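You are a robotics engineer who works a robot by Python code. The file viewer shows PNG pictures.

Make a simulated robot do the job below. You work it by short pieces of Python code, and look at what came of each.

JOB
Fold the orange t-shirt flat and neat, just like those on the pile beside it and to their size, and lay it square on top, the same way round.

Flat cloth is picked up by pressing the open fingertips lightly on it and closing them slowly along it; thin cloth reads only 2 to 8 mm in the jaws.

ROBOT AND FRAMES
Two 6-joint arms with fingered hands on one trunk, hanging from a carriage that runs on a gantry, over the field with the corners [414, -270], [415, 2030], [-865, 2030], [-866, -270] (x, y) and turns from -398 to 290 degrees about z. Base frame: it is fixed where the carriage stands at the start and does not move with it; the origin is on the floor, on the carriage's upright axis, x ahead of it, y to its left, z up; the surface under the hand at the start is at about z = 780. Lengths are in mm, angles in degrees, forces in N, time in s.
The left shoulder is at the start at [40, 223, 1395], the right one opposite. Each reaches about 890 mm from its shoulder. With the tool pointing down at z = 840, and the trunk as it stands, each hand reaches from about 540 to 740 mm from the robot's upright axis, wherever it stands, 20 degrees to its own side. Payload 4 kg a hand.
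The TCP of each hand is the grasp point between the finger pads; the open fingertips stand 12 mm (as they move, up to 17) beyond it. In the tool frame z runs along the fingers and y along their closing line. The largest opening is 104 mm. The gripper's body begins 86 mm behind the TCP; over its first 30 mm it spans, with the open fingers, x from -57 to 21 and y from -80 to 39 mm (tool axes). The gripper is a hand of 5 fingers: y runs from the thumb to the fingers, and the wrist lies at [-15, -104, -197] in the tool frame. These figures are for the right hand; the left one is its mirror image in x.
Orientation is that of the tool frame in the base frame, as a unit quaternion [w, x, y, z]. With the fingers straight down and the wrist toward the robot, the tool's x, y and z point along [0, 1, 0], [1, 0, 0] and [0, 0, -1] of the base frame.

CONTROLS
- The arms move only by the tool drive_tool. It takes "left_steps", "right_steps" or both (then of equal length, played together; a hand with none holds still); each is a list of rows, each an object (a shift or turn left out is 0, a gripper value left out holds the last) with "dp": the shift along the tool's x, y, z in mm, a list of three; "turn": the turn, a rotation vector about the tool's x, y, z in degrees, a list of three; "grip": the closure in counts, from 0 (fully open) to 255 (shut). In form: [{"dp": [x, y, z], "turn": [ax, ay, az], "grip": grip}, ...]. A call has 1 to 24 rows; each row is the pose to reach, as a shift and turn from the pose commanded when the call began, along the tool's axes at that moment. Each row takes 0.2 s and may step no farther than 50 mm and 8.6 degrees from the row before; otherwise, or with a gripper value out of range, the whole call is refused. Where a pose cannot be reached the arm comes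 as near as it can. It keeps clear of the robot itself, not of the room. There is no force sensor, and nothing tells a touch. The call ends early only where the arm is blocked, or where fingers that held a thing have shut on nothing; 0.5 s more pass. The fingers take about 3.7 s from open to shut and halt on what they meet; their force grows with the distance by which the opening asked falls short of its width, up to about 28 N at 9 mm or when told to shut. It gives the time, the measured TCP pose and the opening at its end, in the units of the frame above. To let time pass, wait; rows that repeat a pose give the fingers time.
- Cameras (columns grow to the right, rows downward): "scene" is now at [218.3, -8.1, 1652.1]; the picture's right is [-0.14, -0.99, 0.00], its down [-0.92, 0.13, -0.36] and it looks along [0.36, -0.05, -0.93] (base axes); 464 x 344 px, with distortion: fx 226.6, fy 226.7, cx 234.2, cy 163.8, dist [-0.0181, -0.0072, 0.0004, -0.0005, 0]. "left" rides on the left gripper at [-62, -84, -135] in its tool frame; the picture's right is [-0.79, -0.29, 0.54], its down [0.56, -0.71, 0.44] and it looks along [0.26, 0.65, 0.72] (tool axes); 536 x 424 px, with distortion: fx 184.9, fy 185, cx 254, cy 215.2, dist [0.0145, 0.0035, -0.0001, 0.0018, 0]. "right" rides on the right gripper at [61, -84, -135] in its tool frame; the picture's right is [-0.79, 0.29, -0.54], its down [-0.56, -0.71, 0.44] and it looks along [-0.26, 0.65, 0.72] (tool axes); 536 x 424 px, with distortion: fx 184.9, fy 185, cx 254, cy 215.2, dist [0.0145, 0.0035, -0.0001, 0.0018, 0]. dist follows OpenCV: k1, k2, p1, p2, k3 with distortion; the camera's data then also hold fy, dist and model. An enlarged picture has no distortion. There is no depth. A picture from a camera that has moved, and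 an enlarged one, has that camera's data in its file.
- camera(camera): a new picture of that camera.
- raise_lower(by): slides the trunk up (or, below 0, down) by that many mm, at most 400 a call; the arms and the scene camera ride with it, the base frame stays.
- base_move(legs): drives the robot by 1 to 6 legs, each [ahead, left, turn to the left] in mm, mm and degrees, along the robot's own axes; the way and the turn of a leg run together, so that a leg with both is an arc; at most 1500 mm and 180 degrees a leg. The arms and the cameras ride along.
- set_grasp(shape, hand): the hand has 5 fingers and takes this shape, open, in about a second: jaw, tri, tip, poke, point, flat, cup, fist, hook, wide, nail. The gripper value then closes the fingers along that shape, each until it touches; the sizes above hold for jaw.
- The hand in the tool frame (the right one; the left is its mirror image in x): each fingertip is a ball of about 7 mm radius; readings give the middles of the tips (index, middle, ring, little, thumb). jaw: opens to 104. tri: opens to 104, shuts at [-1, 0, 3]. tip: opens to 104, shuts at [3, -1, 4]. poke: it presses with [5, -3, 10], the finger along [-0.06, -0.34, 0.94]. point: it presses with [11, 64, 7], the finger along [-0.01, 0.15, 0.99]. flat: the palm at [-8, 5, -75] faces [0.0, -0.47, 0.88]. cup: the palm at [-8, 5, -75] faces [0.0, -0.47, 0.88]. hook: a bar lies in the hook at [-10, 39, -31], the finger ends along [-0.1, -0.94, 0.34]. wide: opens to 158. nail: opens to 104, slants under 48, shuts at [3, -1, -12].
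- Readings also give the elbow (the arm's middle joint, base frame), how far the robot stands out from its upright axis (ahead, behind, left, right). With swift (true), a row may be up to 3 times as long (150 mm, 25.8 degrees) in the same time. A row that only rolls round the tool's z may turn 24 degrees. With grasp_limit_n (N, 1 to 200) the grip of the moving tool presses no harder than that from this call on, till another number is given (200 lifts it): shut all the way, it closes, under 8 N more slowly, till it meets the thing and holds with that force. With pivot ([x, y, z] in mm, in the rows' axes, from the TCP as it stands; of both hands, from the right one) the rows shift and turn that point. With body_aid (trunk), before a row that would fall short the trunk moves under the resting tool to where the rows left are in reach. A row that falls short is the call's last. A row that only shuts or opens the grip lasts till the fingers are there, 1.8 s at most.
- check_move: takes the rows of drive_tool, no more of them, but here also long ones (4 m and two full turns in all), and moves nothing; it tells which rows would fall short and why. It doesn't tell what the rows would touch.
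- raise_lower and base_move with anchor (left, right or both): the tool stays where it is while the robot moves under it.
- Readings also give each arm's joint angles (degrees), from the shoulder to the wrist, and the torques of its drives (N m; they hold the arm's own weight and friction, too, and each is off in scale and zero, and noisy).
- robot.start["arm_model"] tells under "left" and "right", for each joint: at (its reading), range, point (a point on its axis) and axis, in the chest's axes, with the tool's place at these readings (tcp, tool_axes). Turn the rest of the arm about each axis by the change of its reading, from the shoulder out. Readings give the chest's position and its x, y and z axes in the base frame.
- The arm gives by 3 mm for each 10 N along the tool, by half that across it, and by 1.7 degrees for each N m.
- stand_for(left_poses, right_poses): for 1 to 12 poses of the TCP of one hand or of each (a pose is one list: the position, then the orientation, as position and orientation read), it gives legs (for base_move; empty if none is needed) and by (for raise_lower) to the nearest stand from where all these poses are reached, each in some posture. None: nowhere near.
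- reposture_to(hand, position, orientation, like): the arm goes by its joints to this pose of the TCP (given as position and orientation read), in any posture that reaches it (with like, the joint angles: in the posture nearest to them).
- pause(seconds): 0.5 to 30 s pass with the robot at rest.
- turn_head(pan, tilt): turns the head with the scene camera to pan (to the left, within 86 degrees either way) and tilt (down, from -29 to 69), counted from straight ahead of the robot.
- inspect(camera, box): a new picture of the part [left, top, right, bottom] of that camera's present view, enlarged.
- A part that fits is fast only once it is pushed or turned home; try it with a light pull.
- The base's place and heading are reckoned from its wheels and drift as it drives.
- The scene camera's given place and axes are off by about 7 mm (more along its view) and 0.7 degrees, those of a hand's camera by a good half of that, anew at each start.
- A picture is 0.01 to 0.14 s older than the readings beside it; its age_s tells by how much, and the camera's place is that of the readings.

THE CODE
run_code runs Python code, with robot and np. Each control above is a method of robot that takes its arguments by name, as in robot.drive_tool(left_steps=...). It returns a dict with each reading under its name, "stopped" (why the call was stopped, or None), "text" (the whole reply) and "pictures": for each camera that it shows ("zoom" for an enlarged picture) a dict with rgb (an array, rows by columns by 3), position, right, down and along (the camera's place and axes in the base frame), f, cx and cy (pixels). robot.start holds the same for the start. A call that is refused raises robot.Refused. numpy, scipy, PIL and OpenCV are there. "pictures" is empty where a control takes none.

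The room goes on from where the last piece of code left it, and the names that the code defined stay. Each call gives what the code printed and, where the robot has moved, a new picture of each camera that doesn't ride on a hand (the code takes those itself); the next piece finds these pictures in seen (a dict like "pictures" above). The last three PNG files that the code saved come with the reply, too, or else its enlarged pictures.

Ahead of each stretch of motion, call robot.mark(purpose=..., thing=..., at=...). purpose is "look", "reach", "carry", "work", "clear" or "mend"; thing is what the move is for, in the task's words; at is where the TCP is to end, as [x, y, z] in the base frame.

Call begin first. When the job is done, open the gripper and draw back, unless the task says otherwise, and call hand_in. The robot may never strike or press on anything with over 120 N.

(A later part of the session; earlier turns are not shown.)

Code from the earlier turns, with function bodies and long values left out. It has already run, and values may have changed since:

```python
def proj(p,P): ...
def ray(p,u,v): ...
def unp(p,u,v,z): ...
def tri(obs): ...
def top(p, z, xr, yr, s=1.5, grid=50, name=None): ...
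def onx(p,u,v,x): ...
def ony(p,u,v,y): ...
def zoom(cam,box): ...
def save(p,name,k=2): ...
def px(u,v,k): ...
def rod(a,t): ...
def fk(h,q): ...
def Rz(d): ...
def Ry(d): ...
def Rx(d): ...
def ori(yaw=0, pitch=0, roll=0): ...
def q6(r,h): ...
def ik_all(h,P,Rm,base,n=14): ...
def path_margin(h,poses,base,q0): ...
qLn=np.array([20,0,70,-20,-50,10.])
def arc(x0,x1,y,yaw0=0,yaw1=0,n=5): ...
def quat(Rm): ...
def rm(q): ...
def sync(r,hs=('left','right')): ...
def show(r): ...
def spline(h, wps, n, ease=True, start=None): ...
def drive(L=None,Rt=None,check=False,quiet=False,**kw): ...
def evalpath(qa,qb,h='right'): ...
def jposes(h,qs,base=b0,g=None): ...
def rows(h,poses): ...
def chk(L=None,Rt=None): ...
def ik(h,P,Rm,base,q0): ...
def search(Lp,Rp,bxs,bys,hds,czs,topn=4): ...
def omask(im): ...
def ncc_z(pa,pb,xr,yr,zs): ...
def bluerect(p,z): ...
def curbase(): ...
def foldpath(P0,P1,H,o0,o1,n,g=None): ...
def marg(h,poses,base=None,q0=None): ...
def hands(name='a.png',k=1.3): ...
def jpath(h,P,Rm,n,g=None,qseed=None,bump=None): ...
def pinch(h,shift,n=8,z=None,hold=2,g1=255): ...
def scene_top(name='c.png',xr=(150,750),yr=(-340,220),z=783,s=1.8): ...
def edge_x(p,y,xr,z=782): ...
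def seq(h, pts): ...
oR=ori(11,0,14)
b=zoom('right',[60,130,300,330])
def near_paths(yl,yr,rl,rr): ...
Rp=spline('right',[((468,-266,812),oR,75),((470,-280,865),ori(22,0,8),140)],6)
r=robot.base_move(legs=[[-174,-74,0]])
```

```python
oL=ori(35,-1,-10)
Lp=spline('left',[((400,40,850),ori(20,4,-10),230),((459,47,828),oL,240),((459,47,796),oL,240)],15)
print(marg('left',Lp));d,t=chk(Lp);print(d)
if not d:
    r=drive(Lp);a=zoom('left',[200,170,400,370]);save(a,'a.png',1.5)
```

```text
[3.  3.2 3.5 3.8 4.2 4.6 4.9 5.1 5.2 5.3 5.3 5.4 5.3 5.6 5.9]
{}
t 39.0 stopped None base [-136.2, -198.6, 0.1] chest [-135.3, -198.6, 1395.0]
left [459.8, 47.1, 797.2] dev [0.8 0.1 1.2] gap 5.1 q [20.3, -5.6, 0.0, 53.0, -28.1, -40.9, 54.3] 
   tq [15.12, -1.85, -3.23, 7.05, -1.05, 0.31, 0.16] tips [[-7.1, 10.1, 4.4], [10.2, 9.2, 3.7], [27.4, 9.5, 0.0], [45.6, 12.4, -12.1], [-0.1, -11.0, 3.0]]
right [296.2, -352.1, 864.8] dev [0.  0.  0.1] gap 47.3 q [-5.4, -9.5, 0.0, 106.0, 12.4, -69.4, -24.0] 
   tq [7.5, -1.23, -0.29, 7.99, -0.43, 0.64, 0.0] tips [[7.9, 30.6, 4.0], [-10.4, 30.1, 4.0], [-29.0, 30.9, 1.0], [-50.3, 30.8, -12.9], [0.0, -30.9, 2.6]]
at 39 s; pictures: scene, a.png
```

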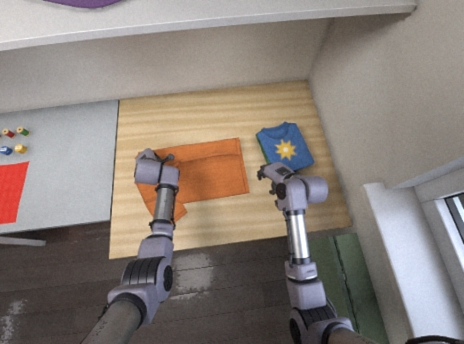

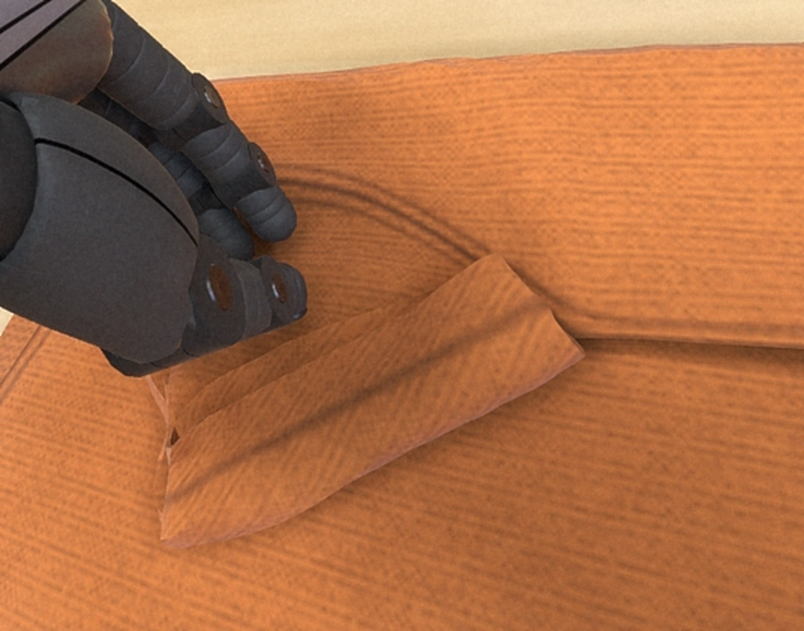

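```python
Lp=pinch('left',-46,n=16,hold=1,g1=35)
print(marg('left',Lp));r=drive(Lp);a=zoom('left',[200,170,420,390]);save(a,'a.png',1.5);s2=scene_top()
```

```text
[5.7 5.5 5.3 5.1 4.9 4.7 4.5 4.3 4.1 3.8 3.6 3.4 3.2 2.9 2.7 2.5 2.5]
t 42.9 stopped None base [-136.2, -198.6, 0.1] chest [-135.4, -198.7, 1394.9]
left [420.8, 19.8, 796.6] dev [-0.4 -0.9  0.6] gap 92.0 q [12.6, -9.1, 0.0, 63.1, -31.5, -43.6, 53.9] 
   tq [13.46, -2.51, -3.1, 6.27, -0.94, 0.37, 0.19] tips [[-10.5, 52.3, 3.6], [10.4, 57.2, 2.9], [30.7, 57.8, -0.6], [53.9, 49.7, -14.8], [-1.1, -53.1, 3.3]]
right [296.1, -352.3, 864.8] dev [-0.1 -0.2  0.1] gap 47.3 q [-5.4, -9.5, 0.0, 106.0, 12.4, -69.4, -24.0] 
   tq [7.29, -1.75, -0.23, 8.39, -0.45, 0.63, 0.02] tips [[7.9, 30.6, 4.0], [-10.4, 30.1, 4.0], [-29.0, 30.9, 1.0], [-50.3, 30.8, -12.9], [0.0, -30.9, 2.6]]
at 43 s; pictures: scene, a.png, c.png
```

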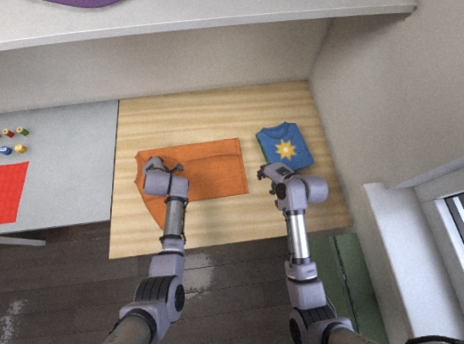

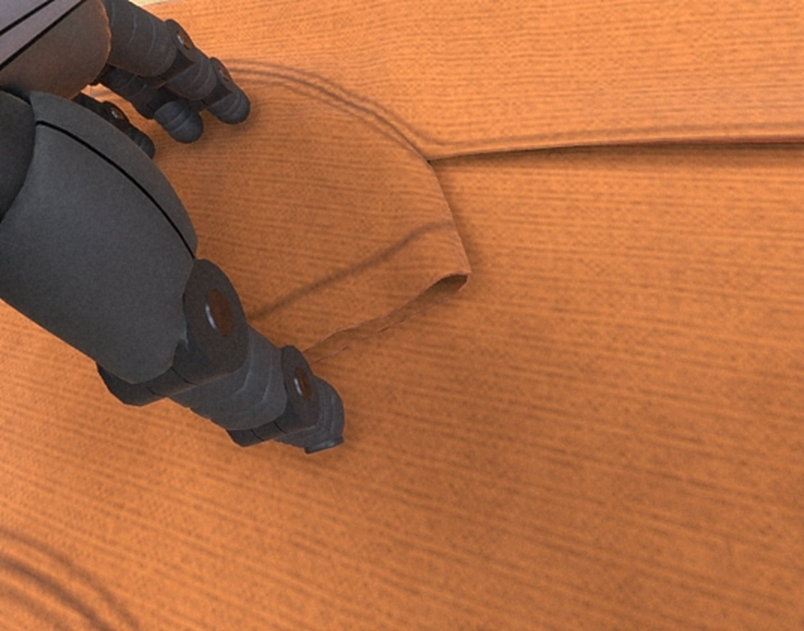

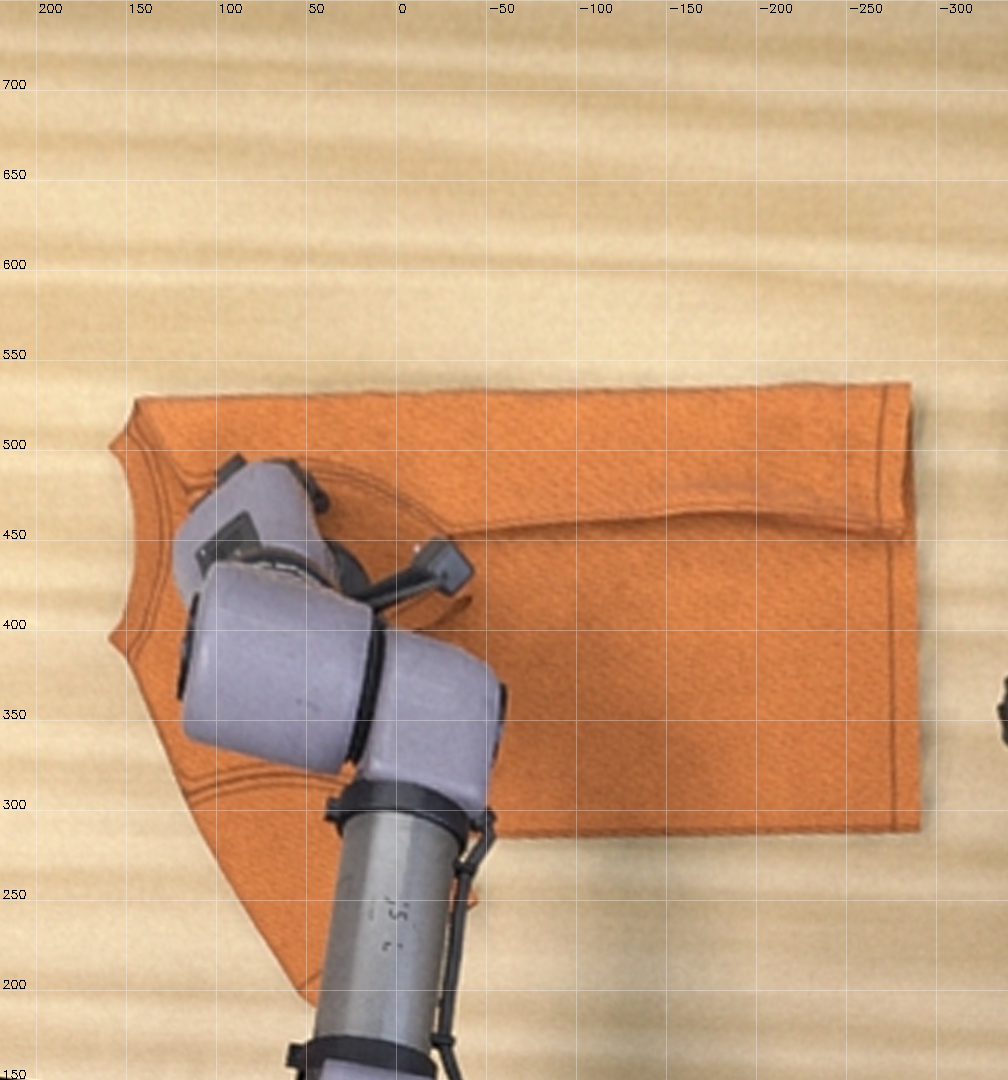

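```python
robot.mark(purpose='reach',thing='orange t-shirt, near sleeve tip and near hem corner',at=[205,42,840])
Lp=spline('left',[((418,18,822),oL,45),((330,-10,860),ori(8,0,-8),120),((195,-26,845),ori(-20,0,-6),192)],15)
Rp=spline('right',[((290,-346,845),ori(22,0,6),192)],15)
print(marg('left',Lp),marg('right',Rp));d,t=chk(Lp,Rp);print(d)
if not d:
    r=drive(Lp,Rp,quiet=True)
    r=robot.base_move(legs=[[-5,70,0]]);sync(r);show(r)
    a=zoom('left',[170,150,400,380]);b=zoom('right',[110,150,340,380])
    save(np.hstack([top(a,782,(150,330),(-70,110),3.5,grid=10),top(b,782,(240,420),(-350,-170),3.5,grid=10)]),'b.png',1);s2=scene_top()
```

```text
[ 1.9  1.3  1.   0.5 -0.1 -0.8 -1.1 -1.1 -1.  -0.8 -0.4  0.1  0.6  1.1  1.5] [ 1.9  1.8  1.7  1.5  1.4  1.2  1.   0.8  0.6  0.5  0.3  0.2  0.1 -0.  -0.1]
{'left hand would fall short': "row 5, 6, 7, 8, 9, 10, 11, 12, 13, 14, 15 (row 5: the arm would meet the robot's body; short by 6.0 mm and 2.0 degrees; another posture of the arm reaches the last pose; with body_aid the robot looks for a place from which the rows are in reach)"}
at 43 s; pictures: scene
```

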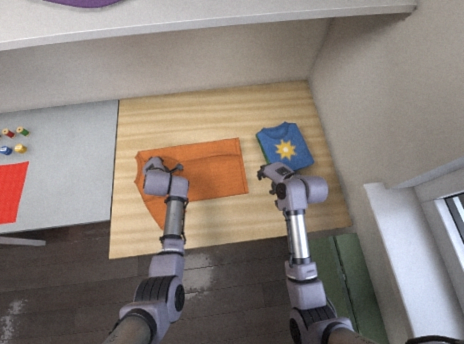

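```python
Lp=spline('left',[((418,21,820),ori(33,-1,-10),45),((330,8,850),ori(6,0,-8),120),((197,-24,840),ori(-22,0,-6),192)],15)
Rp=spline('right',[((292,-349,840),ori(25,0,6),192)],15)
print(marg('left',Lp),marg('right',Rp));d,t=chk(Lp,Rp);print(d)
if not d:
    r=drive(Lp,Rp,quiet=True)
    r=robot.base_move(legs=[[-5,70,0]]);sync(r);show(r)
    a=zoom('left',[170,150,400,380]);b=zoom('right',[110,150,340,380])
    save(np.hstack([top(a,782,(150,330),(-70,110),3.5,grid=10),top(b,782,(240,420),(-350,-170),3.5,grid=10)]),'b.png',1);s2=scene_top()
```

```text
[2.3 2.1 2.3 2.4 2.5 2.6 2.8 3.1 3.3 3.4 3.4 3.3 3.2 3.1 3. ] [1.9 1.9 1.9 1.9 1.9 1.8 1.8 1.8 1.8 1.7 1.7 1.7 1.7 1.7 1.7]
{}
t 48.5 stopped None base [-141.7, -130.8, 0.3] chest [-140.0, -130.4, 1394.9]
left [193.9, 43.9, 840.9] dev [0. 0. 0.] gap 26.8 q [-21.5, -8.5, 0.0, 115.8, 14.4, -63.3, -28.6] 
   tq [4.09, -2.63, -3.03, 7.52, -0.48, 0.48, 0.19] tips [[-6.9, 19.9, 3.9], [9.9, 20.0, 4.4], [27.4, 19.7, 0.3], [47.0, 20.9, -12.4], [0.1, -21.4, 2.9]]
right [287.3, -281.3, 840.2] dev [0. 0. 0.] gap 28.6 q [-5.7, -9.7, 0.0, 102.2, 12.6, -65.9, -28.3] 
   tq [6.83, -2.46, -0.22, 8.11, -0.52, 0.7, -0.06] tips [[7.8, 19.6, 3.0], [-10.0, 20.0, 4.3], [-28.0, 19.9, 0.1], [-48.0, 20.4, -11.3], [-0.3, -20.8, 2.8]]
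at 49 s; pictures: scene, b.png, c.png
```

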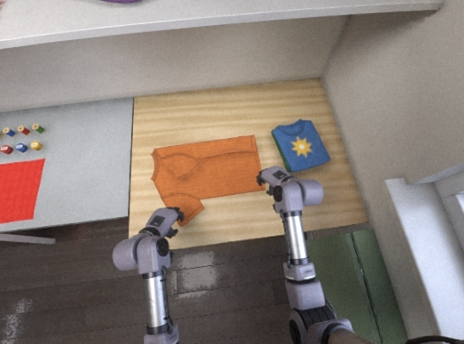

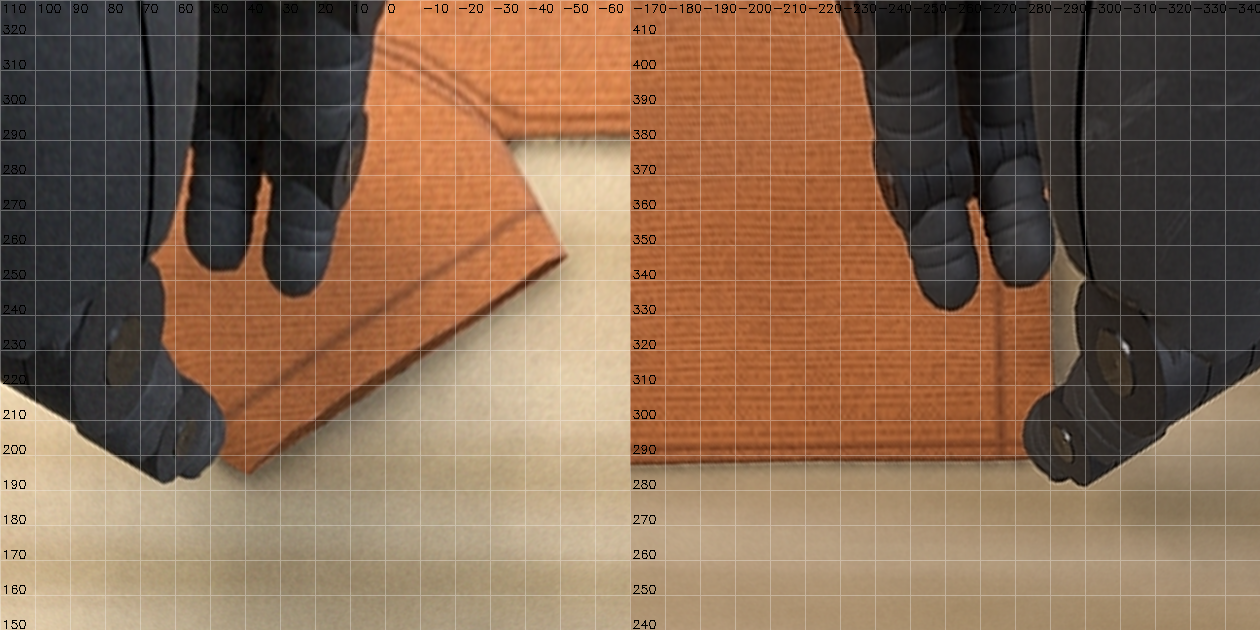

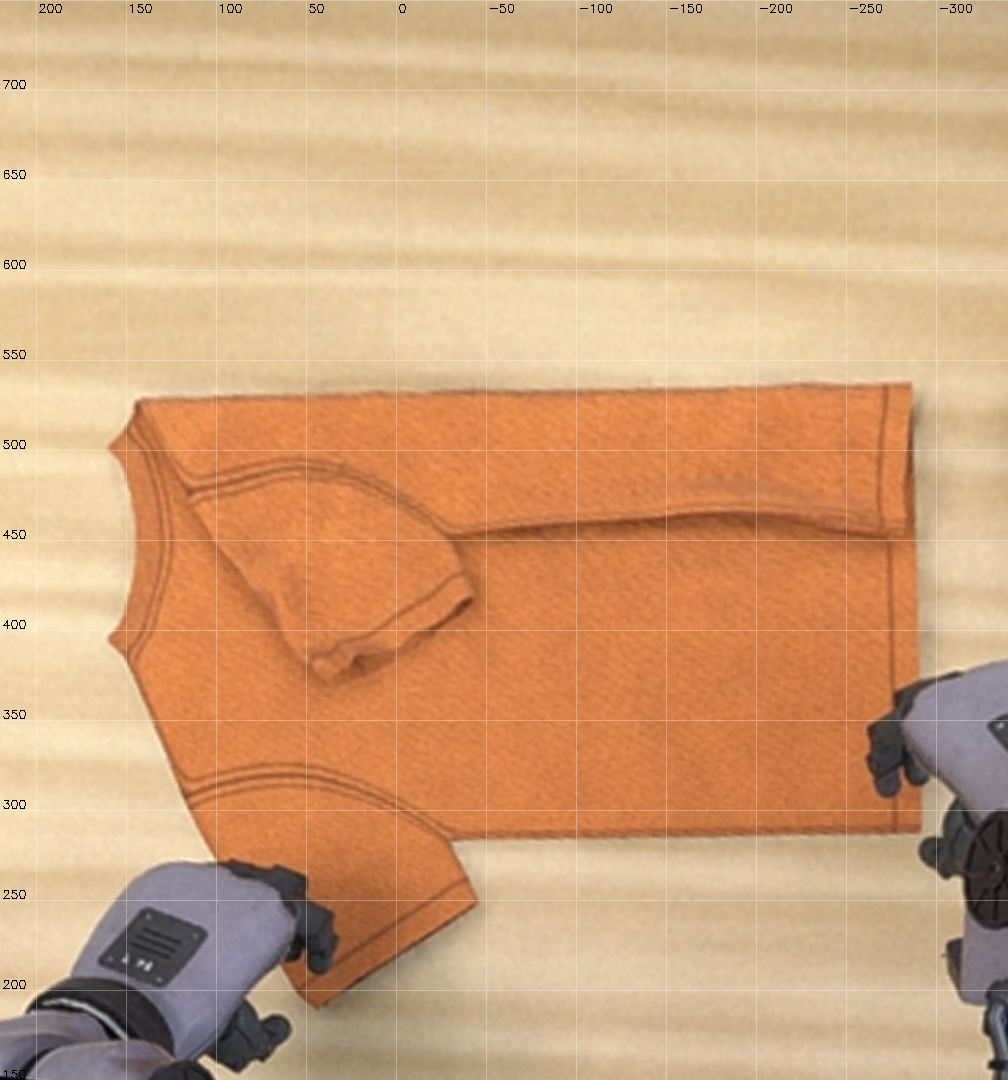

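```python
robot.mark(purpose='reach',thing='orange t-shirt, near sleeve tip and near hem corner',at=[210,35,791])
oL=ori(-19,7,-7);oR=ori(29,8,8)
Lp=spline('left',[((209,36,812),oL,192),((209,36,791.5),oL,192)],7)
Rp=spline('right',[((302,-273,812),oR,192),((302,-273,791.5),oR,192)],7)
print(marg('left',Lp),marg('right',Rp));d,t=chk(Lp,Rp);print(d)
if not d:
    r=drive(Lp,Rp);a,b=hands()
```

```text
[2.9 2.8 3.  3.3 3.8 4.2 4.4] [2.1 2.7 3.7 4.9 5.9 6.2 6.3]
{}
t 50.4 stopped None base [-141.8, -130.5, 0.3] chest [-140.1, -130.1, 1395.2]
left [209.7, 37.1, 794.0] dev [0.7 1.1 2.5] gap 27.3 q [-21.4, -7.1, 0.0, 105.2, 20.4, -46.3, -30.6] 
   tq [3.37, -2.3, -3.06, 5.74, -0.66, 0.31, 0.14] tips [[-6.9, 19.9, 3.9], [9.9, 20.0, 4.4], [27.4, 19.7, 0.3], [47.0, 20.9, -12.4], [-0.4, -21.2, 3.4]]
right [302.5, -273.3, 793.6] dev [ 0.5 -0.3  2.1] gap 29.3 q [-4.8, -5.4, 0.0, 91.7, 26.8, -52.5, -37.4] 
   tq [5.25, -1.47, -0.18, 6.52, -0.45, 0.43, -0.05] tips [[7.8, 19.6, 3.0], [-10.0, 20.0, 4.3], [-28.0, 19.9, 0.1], [-48.0, 20.4, -11.3], [0.8, -21.6, 2.0]]
at 50 s; pictures: scene, a.png
```

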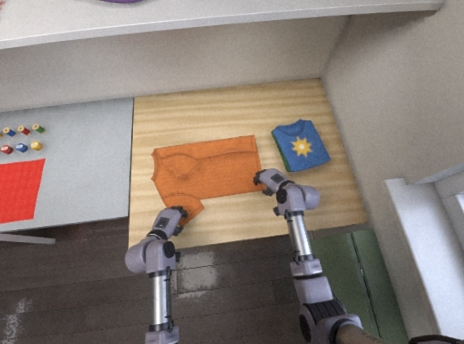

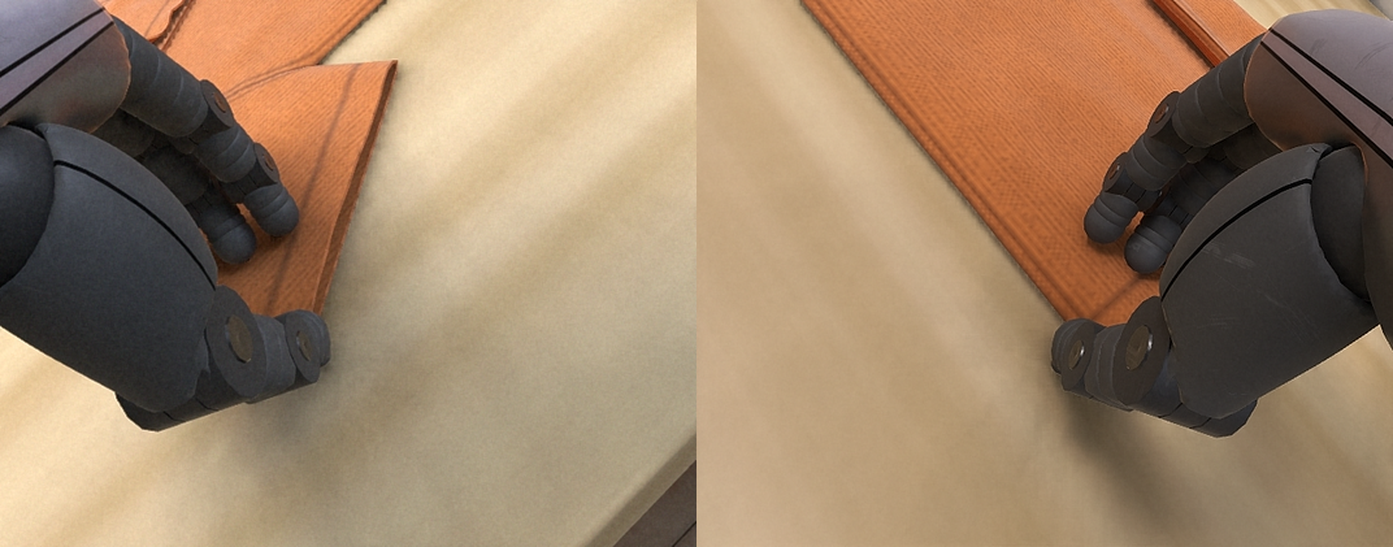

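```python
r=drive(pinch('left',10,n=7,z=790.5),pinch('right',10,n=7,z=790.5));a,b=hands();s2=scene_top()
```

```text
t 52.7 stopped None base [-141.7, -130.5, 0.3] chest [-139.7, -130.0, 1394.9]
left [219.3, 33.9, 792.3] dev [0.8 1.  1.8] gap 4.8 q [-20.0, -7.6, 0.0, 103.8, 20.0, -46.1, -30.7] 
   tq [3.26, -2.06, -3.09, 5.74, -0.56, 0.18, 0.14] tips [[-5.4, 10.0, 4.4], [10.0, 8.8, 3.4], [26.2, 5.4, 0.2], [44.0, 5.5, -12.4], [-0.9, -1.5, -0.7]]
right [311.8, -267.5, 791.6] dev [1.  0.8 1.1] gap 3.3 q [-3.3, -6.0, 0.0, 89.7, 26.4, -51.8, -37.8] 
   tq [6.48, -0.91, -0.34, 6.77, -0.45, 0.2, 0.01] tips [[5.6, 8.9, 2.9], [-9.9, 4.1, 1.9], [-26.5, 3.3, -0.5], [-43.8, 5.8, -11.8], [0.3, 4.0, -3.2]]
at 53 s; pictures: scene, a.png, c.png
```

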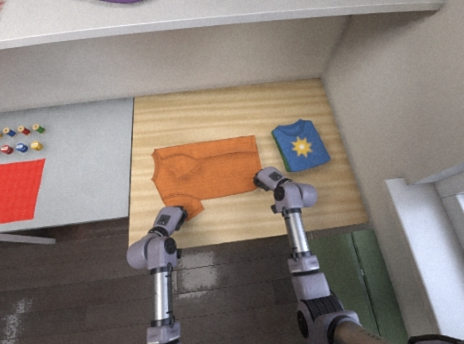

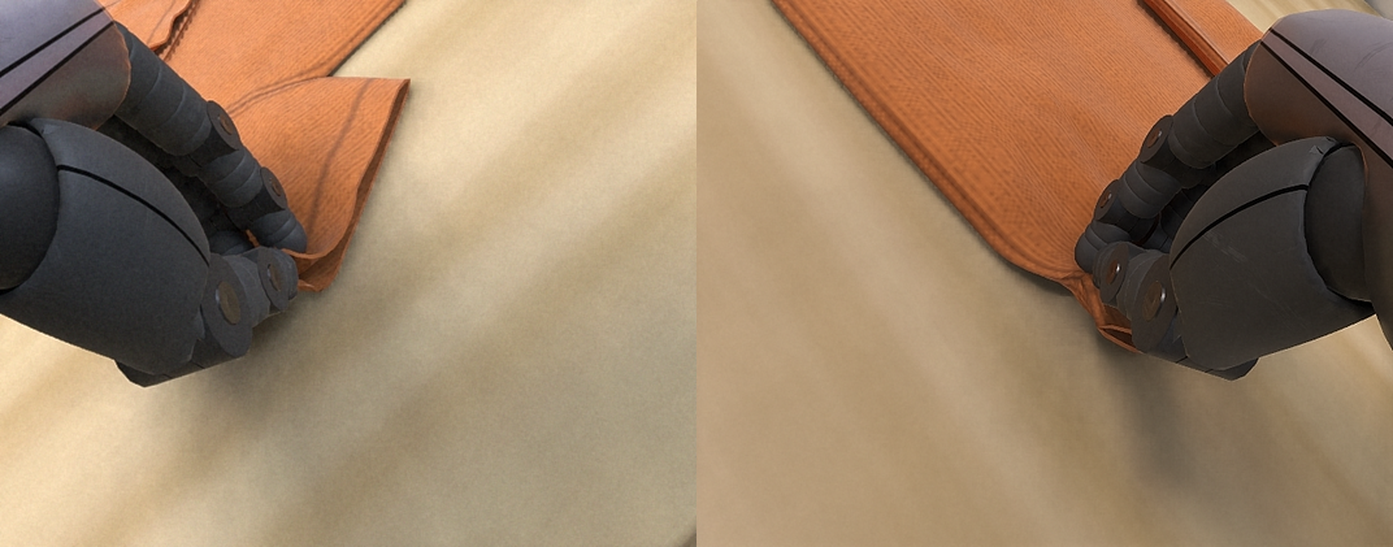

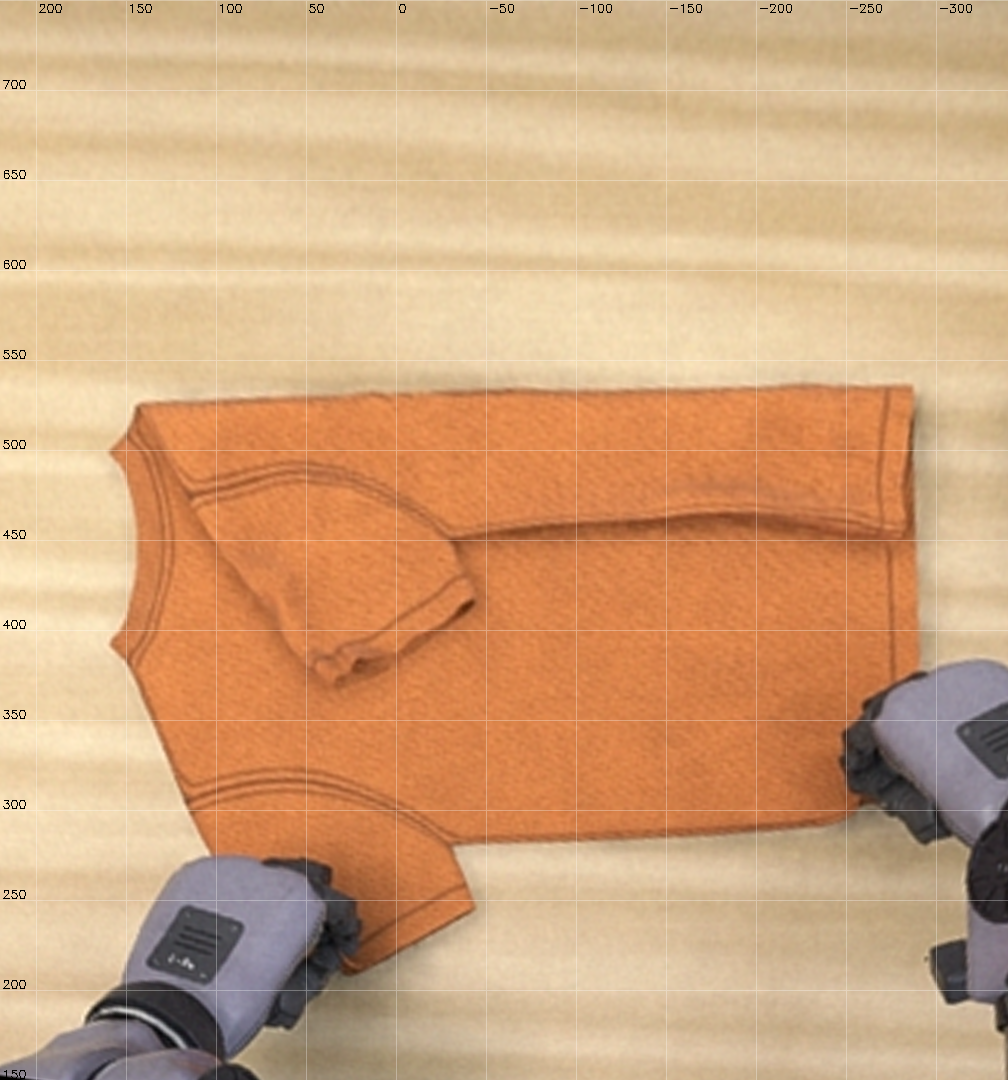

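```python
Lp=spline('left',[((268,36,860),ori(-15,3,-8),None),((350,39,915),ori(-8,-3,-10),None),((422,40,872),ori(0,-7,-10),None),((468,39,806),ori(2,-8,-10),None)],22)
Rp=spline('right',[((330,-270,820),ori(26,3,10),None),((358,-271,840),ori(21,-3,14),None),((381,-271,828),ori(17,-7,17),None),((392,-270,807),ori(15,-9,18),None)],22)
print(marg('left',Lp),marg('right',Rp));d,t=chk(Lp,Rp);print(d)
```

```text
[3.6 3.3 2.9 2.4 2.  1.6 1.2 0.9 0.8 0.8 1.  1.3 1.6 2.  2.4 2.7 3.2 3.6 4.7 5.8 6.9 7.7] [5.7 5.6 5.5 5.3 5.1 5.  4.8 4.7 4.7 4.8 4.8 4.9 5.1 5.4 5.7 5.9 6.1 6.2 6.3 6.4 6.5 6.5]
{}
at 53 s; pictures: scene
```

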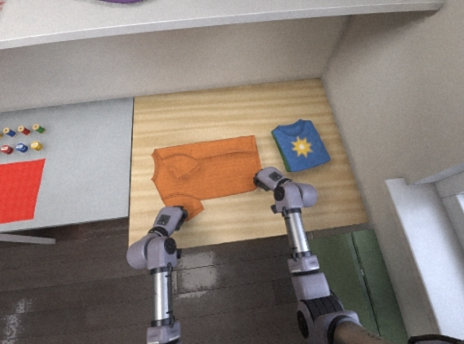

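```python
robot.mark(purpose='work',thing='orange t-shirt, fold the near side in',at=[470,39,806])
Lp=spline('left',[((268,36,860),ori(-15,3,-8),None),((350,39,918),ori(-9,-2,-10),None)],11)
Rp=spline('right',[((330,-270,820),ori(24,3,10),None),((356,-272,842),ori(17,-3,13),None)],11)
print(marg('left',Lp),marg('right',Rp))
r=drive(Lp,Rp)
a=zoom('left',[220,100,536,340]);b=zoom('right',[0,90,300,330]);save(np.hstack([a['rgb'],b['rgb']]),'a.png',1.4);s1=scene_top()
```

```text
[3.6 3.1 2.5 1.9 1.4 1.1 1.  1.1 1.2 1.4 1.5] [5.6 5.4 5.  4.6 4.3 4.  3.8 3.7 3.7 3.6 3.6]
!! time: 55.9
left_position: [350.1, 39.3, 918.4]
left_orientation: [0.043, 0.76, 0.645, -0.075]
left_finger_gap: 4.0
left_shape: jaw
left_fingertips: [[-5.4, 10.0, 4.4], [10.4, 8.5, 3.9], [25.5, 3.0, 0.3], [44.1, 3.6, -11.9], [0.2, -0.4, -0.4]]
left_joint angles: [4.6, -10.1, 0.0, 104.1, 4.6, -75.4, -8.3]
left_joint torques: [11.36, -3.58, -3.12, 7.45, -0.56, 0.56, 0.18]
left_elbow: [-44.0, 33.0, 1060.0]
right_position: [355.8, -271.3, 842.0]
right_orientation: [-0.105, 0.587, 0.801, 0.048]
right_finger_gap: 0.0
right_shape: jaw
right_fingertips: [[5.8, 3.3, 4.3], [-9.6, 2.2, 3.7], [-25.6, 3.2, -0.3], [-44.3, 4.1, -12.0], [0.5, -4.7, 2.5]]
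right_joint angles: [6.6, -7.9, 0.0, 88.7, 14.0, -65.9, -16.5]
right_joint torques: [10.62, -1.89, -0.11, 8.47, -0.48, 0.62, 0.0]
right_elbow: [-30.0, -305.0, 1060.0]
left joints allow a turn about the tool's z of: [100.0, 0.0]
right joints allow a turn about the tool's z of: [10.0, -100.0]
trunk travel left (down, up): [-648.0, 152.0]
robot x, y, heading: [-141.7, -130.5, 0.3]
stands out: [550.0, 90.0, 290.0, 290.0]
chest position: [-140.0, -130.0, 1394.9]
chest axes: [[1.0, 0.004, 0.0], [-0.004, 1.0, 0.0], [0.0, 0.0, 1.0]]
head pan, tilt: [-7.9, 68.8]
stopped in row 11 (right hand): the held thing left the tool; the commanded pose is now the measured one
t 55.9 stopped stopped in row 11 (right hand): the held thing left the tool; the commanded pose is now the measured one base [-141.7, -130.5, 0.3] chest [-140.0, -130.0, 1394.9]
left [350.1, 39.3, 918.4] dev [0.1 0.3 0.4] gap 4.0 q [4.6, -10.1, 0.0, 104.1, 4.6, -75.4, -8.3] 
   tq [11.36, -3.58, -3.12, 7.45, -0.56, 0.56, 0.18] tips [[-5.4, 10.0, 4.4], [10.4, 8.5, 3.9], [25.5, 3.0, 0.3], [44.1, 3.6, -11.9], [0.2, -0.4, -0.4]]
right [355.8, -271.3, 842.0] dev [-0.2  0.7 -0. ] gap 0.0 q [6.6, -7.9, 0.0, 88.7, 14.0, -65.9, -16.5] 
   tq [10.62, -1.89, -0.11, 8.47, -0.48, 0.62, 0.0] tips [[5.8, 3.3, 4.3], [-9.6, 2.2, 3.7], [-25.6, 3.2, -0.3], [-44.3, 4.1, -12.0], [0.5, -4.7, 2.5]]
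at 56 s; pictures: scene, a.png, c.png
```

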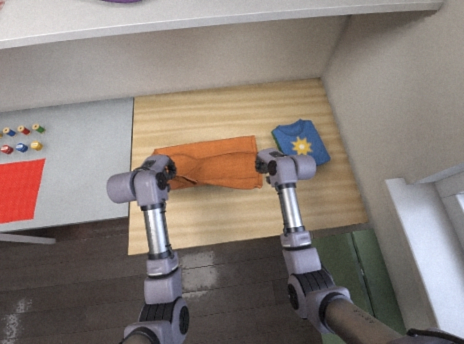

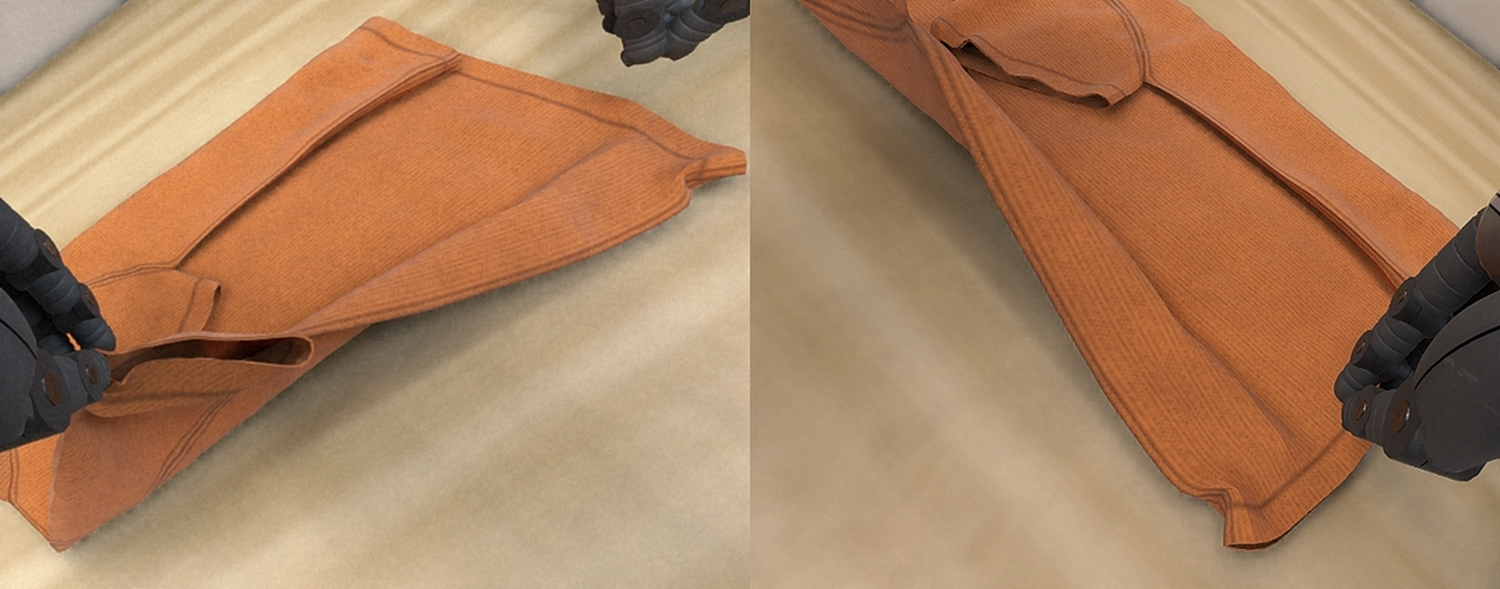

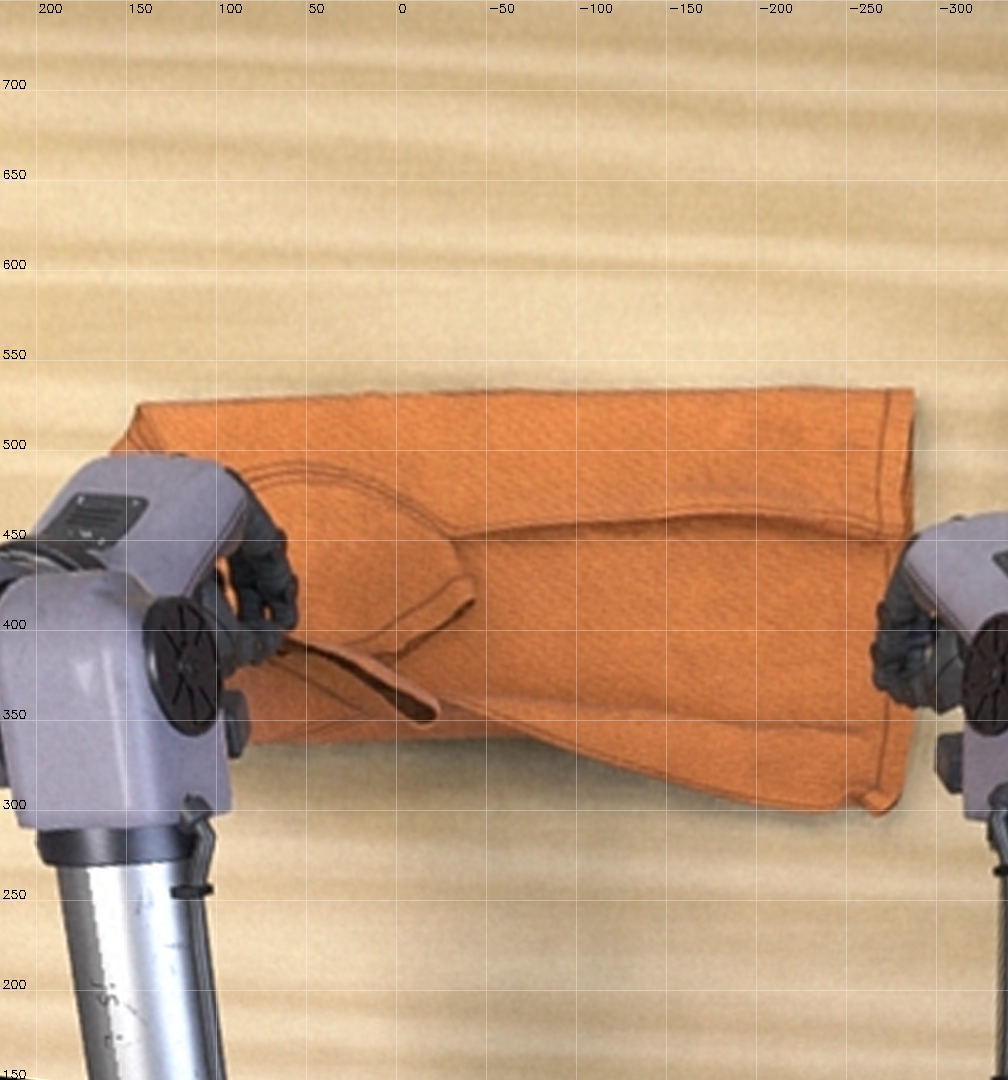

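```python
sync(r)
b=zoom('right',[110,210,270,350]);save(b,'a.png')
a=zoom('left',[420,110,536,230]);save(a,'c.png')
top(b,784,(270,400),(-310,-170),6,grid=10,name='b.png');
```

```text
at 56 s; pictures: a.png, c.png, b.png
```

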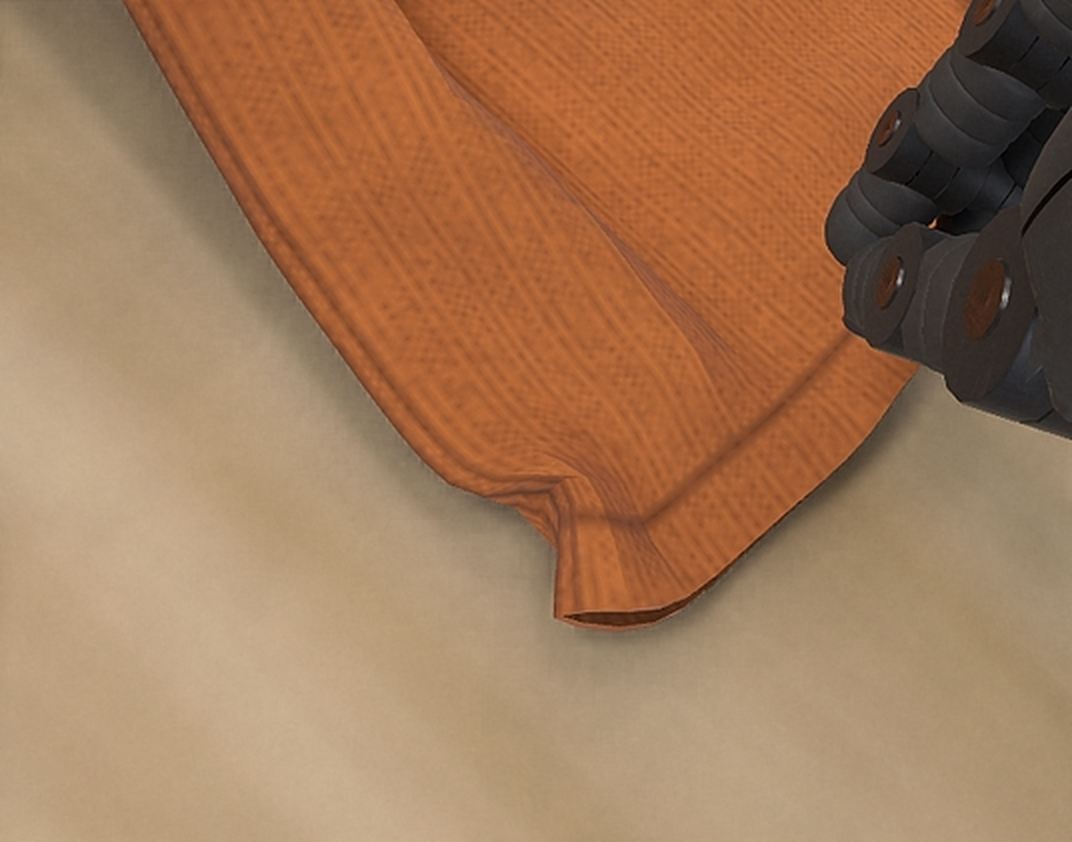

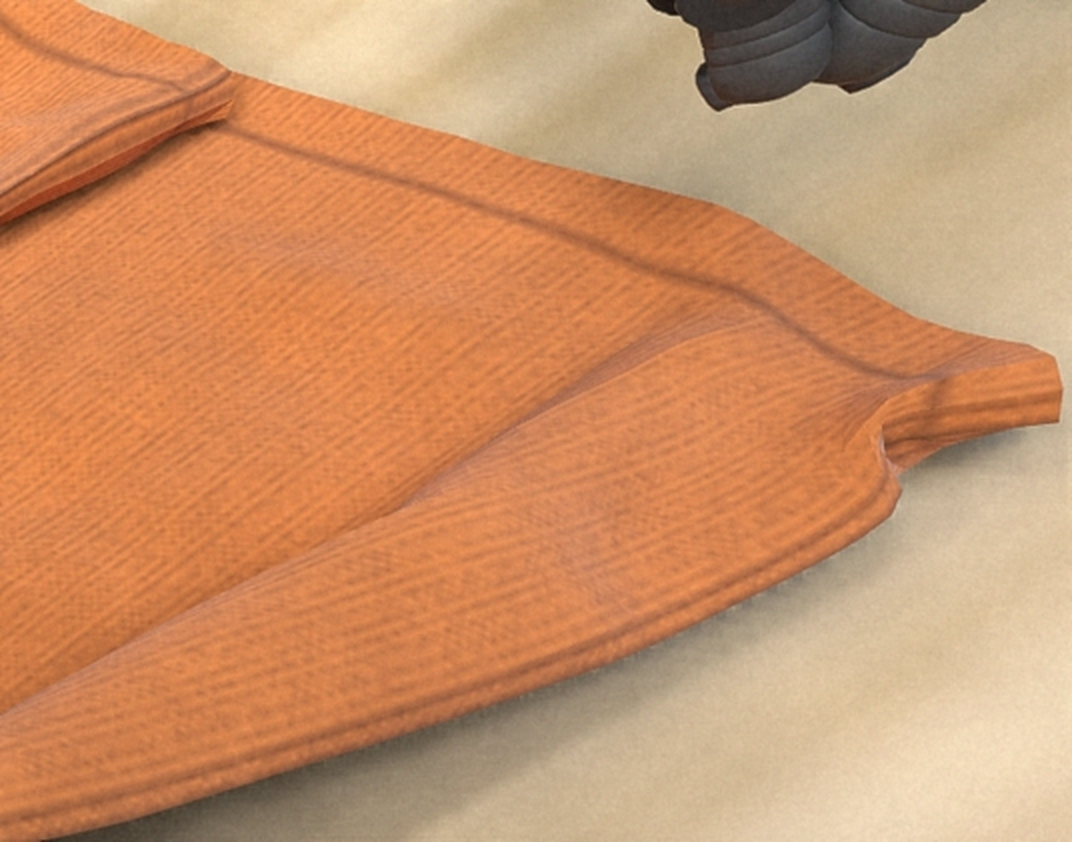

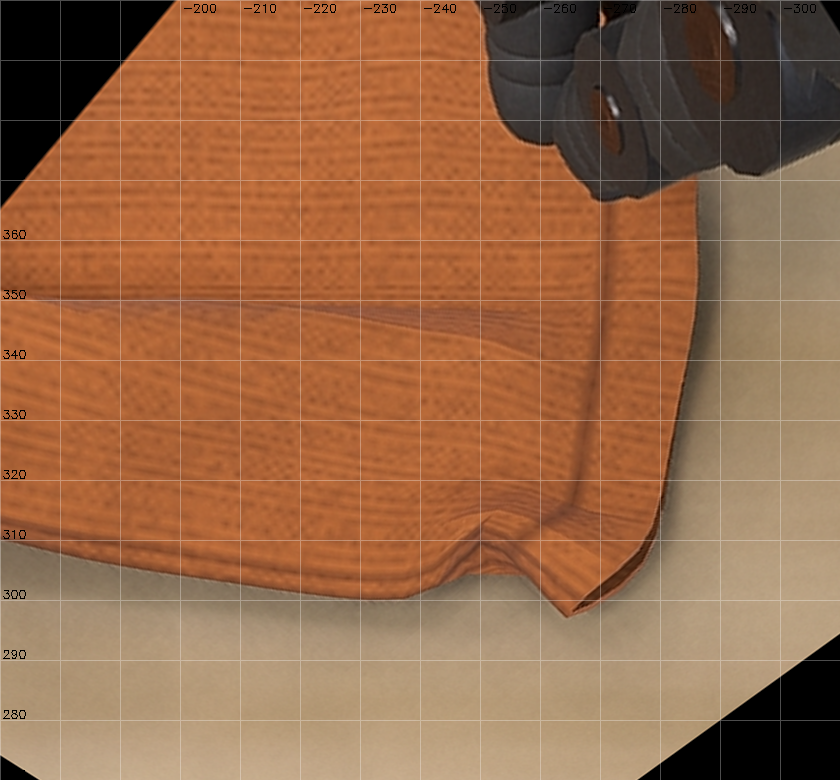

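```python
robot.mark(purpose='mend',thing='orange t-shirt, pinch the slipped hem corner again',at=[315,-250,791])
oR=ori(22,8,10)
Rp=spline('right',[((320,-256,826),ori(21,6,11),175),((314,-251,810),oR,168),((314,-251,792),oR,168)],9)
print(marg('right',Rp));d,t=chk(None,Rp);print(d)
if not d:
    r=drive(None,Rp);b=zoom('right',[140,170,300,330]);save(b,'a.png',1.5)
```

```text
[3.3 2.9 2.4 2.  1.7 1.3 1.4 1.7 2. ]
{}
t 58.3 stopped None base [-141.7, -130.5, 0.3] chest [-140.0, -130.1, 1395.0]
left [350.1, 39.1, 918.3] dev [ 0.  -0.2 -0.1] gap 4.0 q [4.5, -10.1, 0.0, 104.1, 4.6, -75.3, -8.3] 
   tq [11.48, -2.68, -3.12, 7.45, -0.55, 0.58, 0.21] tips [[-5.4, 10.0, 4.4], [10.4, 8.5, 3.9], [25.5, 3.0, 0.3], [44.1, 3.6, -11.9], [0.2, -0.4, -0.4]]
right [314.2, -251.4, 794.4] dev [ 0.2 -0.4  2.4] gap 36.1 q [-4.0, -9.6, 0.0, 89.7, 20.3, -48.8, -29.9] 
   tq [6.01, -2.16, -0.28, 6.27, -0.6, 0.43, -0.08] tips [[8.0, 23.9, 3.7], [-9.9, 24.1, 4.0], [-28.1, 25.0, -0.2], [-47.9, 26.0, -12.2], [1.0, -26.7, 3.2]]
at 58 s; pictures: scene, a.png
```

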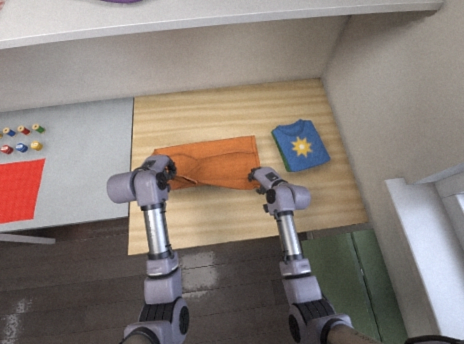

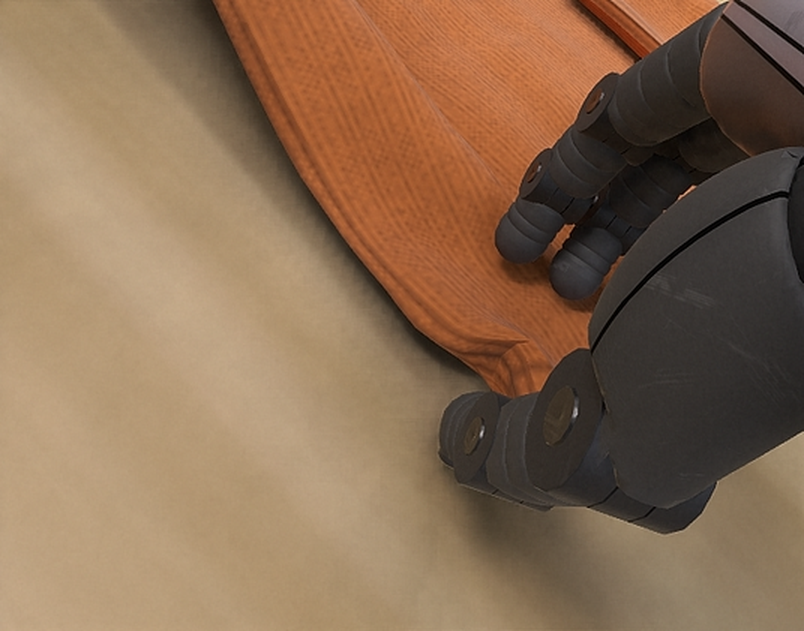

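```python
Rp=pinch('right',12,n=9,z=790.5)
print(marg('right',Rp));r=drive(None,Rp);b=zoom('right',[140,170,300,330]);save(b,'a.png',1.5);a=zoom('left',[420,110,536,230]);save(a,'b.png',1.5)
```

```text
[2.  1.9 1.9 1.8 1.8 1.8 1.7 1.7 1.6 1.6 1.6]
t 61.2 stopped None base [-141.7, -130.5, 0.3] chest [-139.8, -130.0, 1394.9]
left [350.4, 39.2, 918.4] dev [ 0.3 -0.1  0. ] gap 4.0 q [4.6, -10.1, 0.0, 104.1, 4.6, -75.4, -8.3] 
   tq [11.78, -3.1, -3.09, 7.35, -0.59, 0.51, 0.19] tips [[-5.4, 10.0, 4.4], [10.4, 8.5, 3.9], [25.5, 3.0, 0.3], [44.1, 3.6, -11.9], [0.2, -0.4, -0.4]]
right [326.1, -247.3, 792.3] dev [ 0.9 -0.5  1.8] gap 5.5 q [-2.1, -9.9, 0.0, 87.2, 20.0, -47.7, -30.1] 
   tq [6.45, -2.31, -0.26, 6.59, -0.51, 0.15, 0.01] tips [[7.1, 13.1, 4.8], [-10.2, 10.2, 3.7], [-26.0, 6.3, -0.1], [-43.9, 7.0, -12.5], [1.3, 1.1, -0.5]]
at 61 s; pictures: scene, a.png, b.png
```

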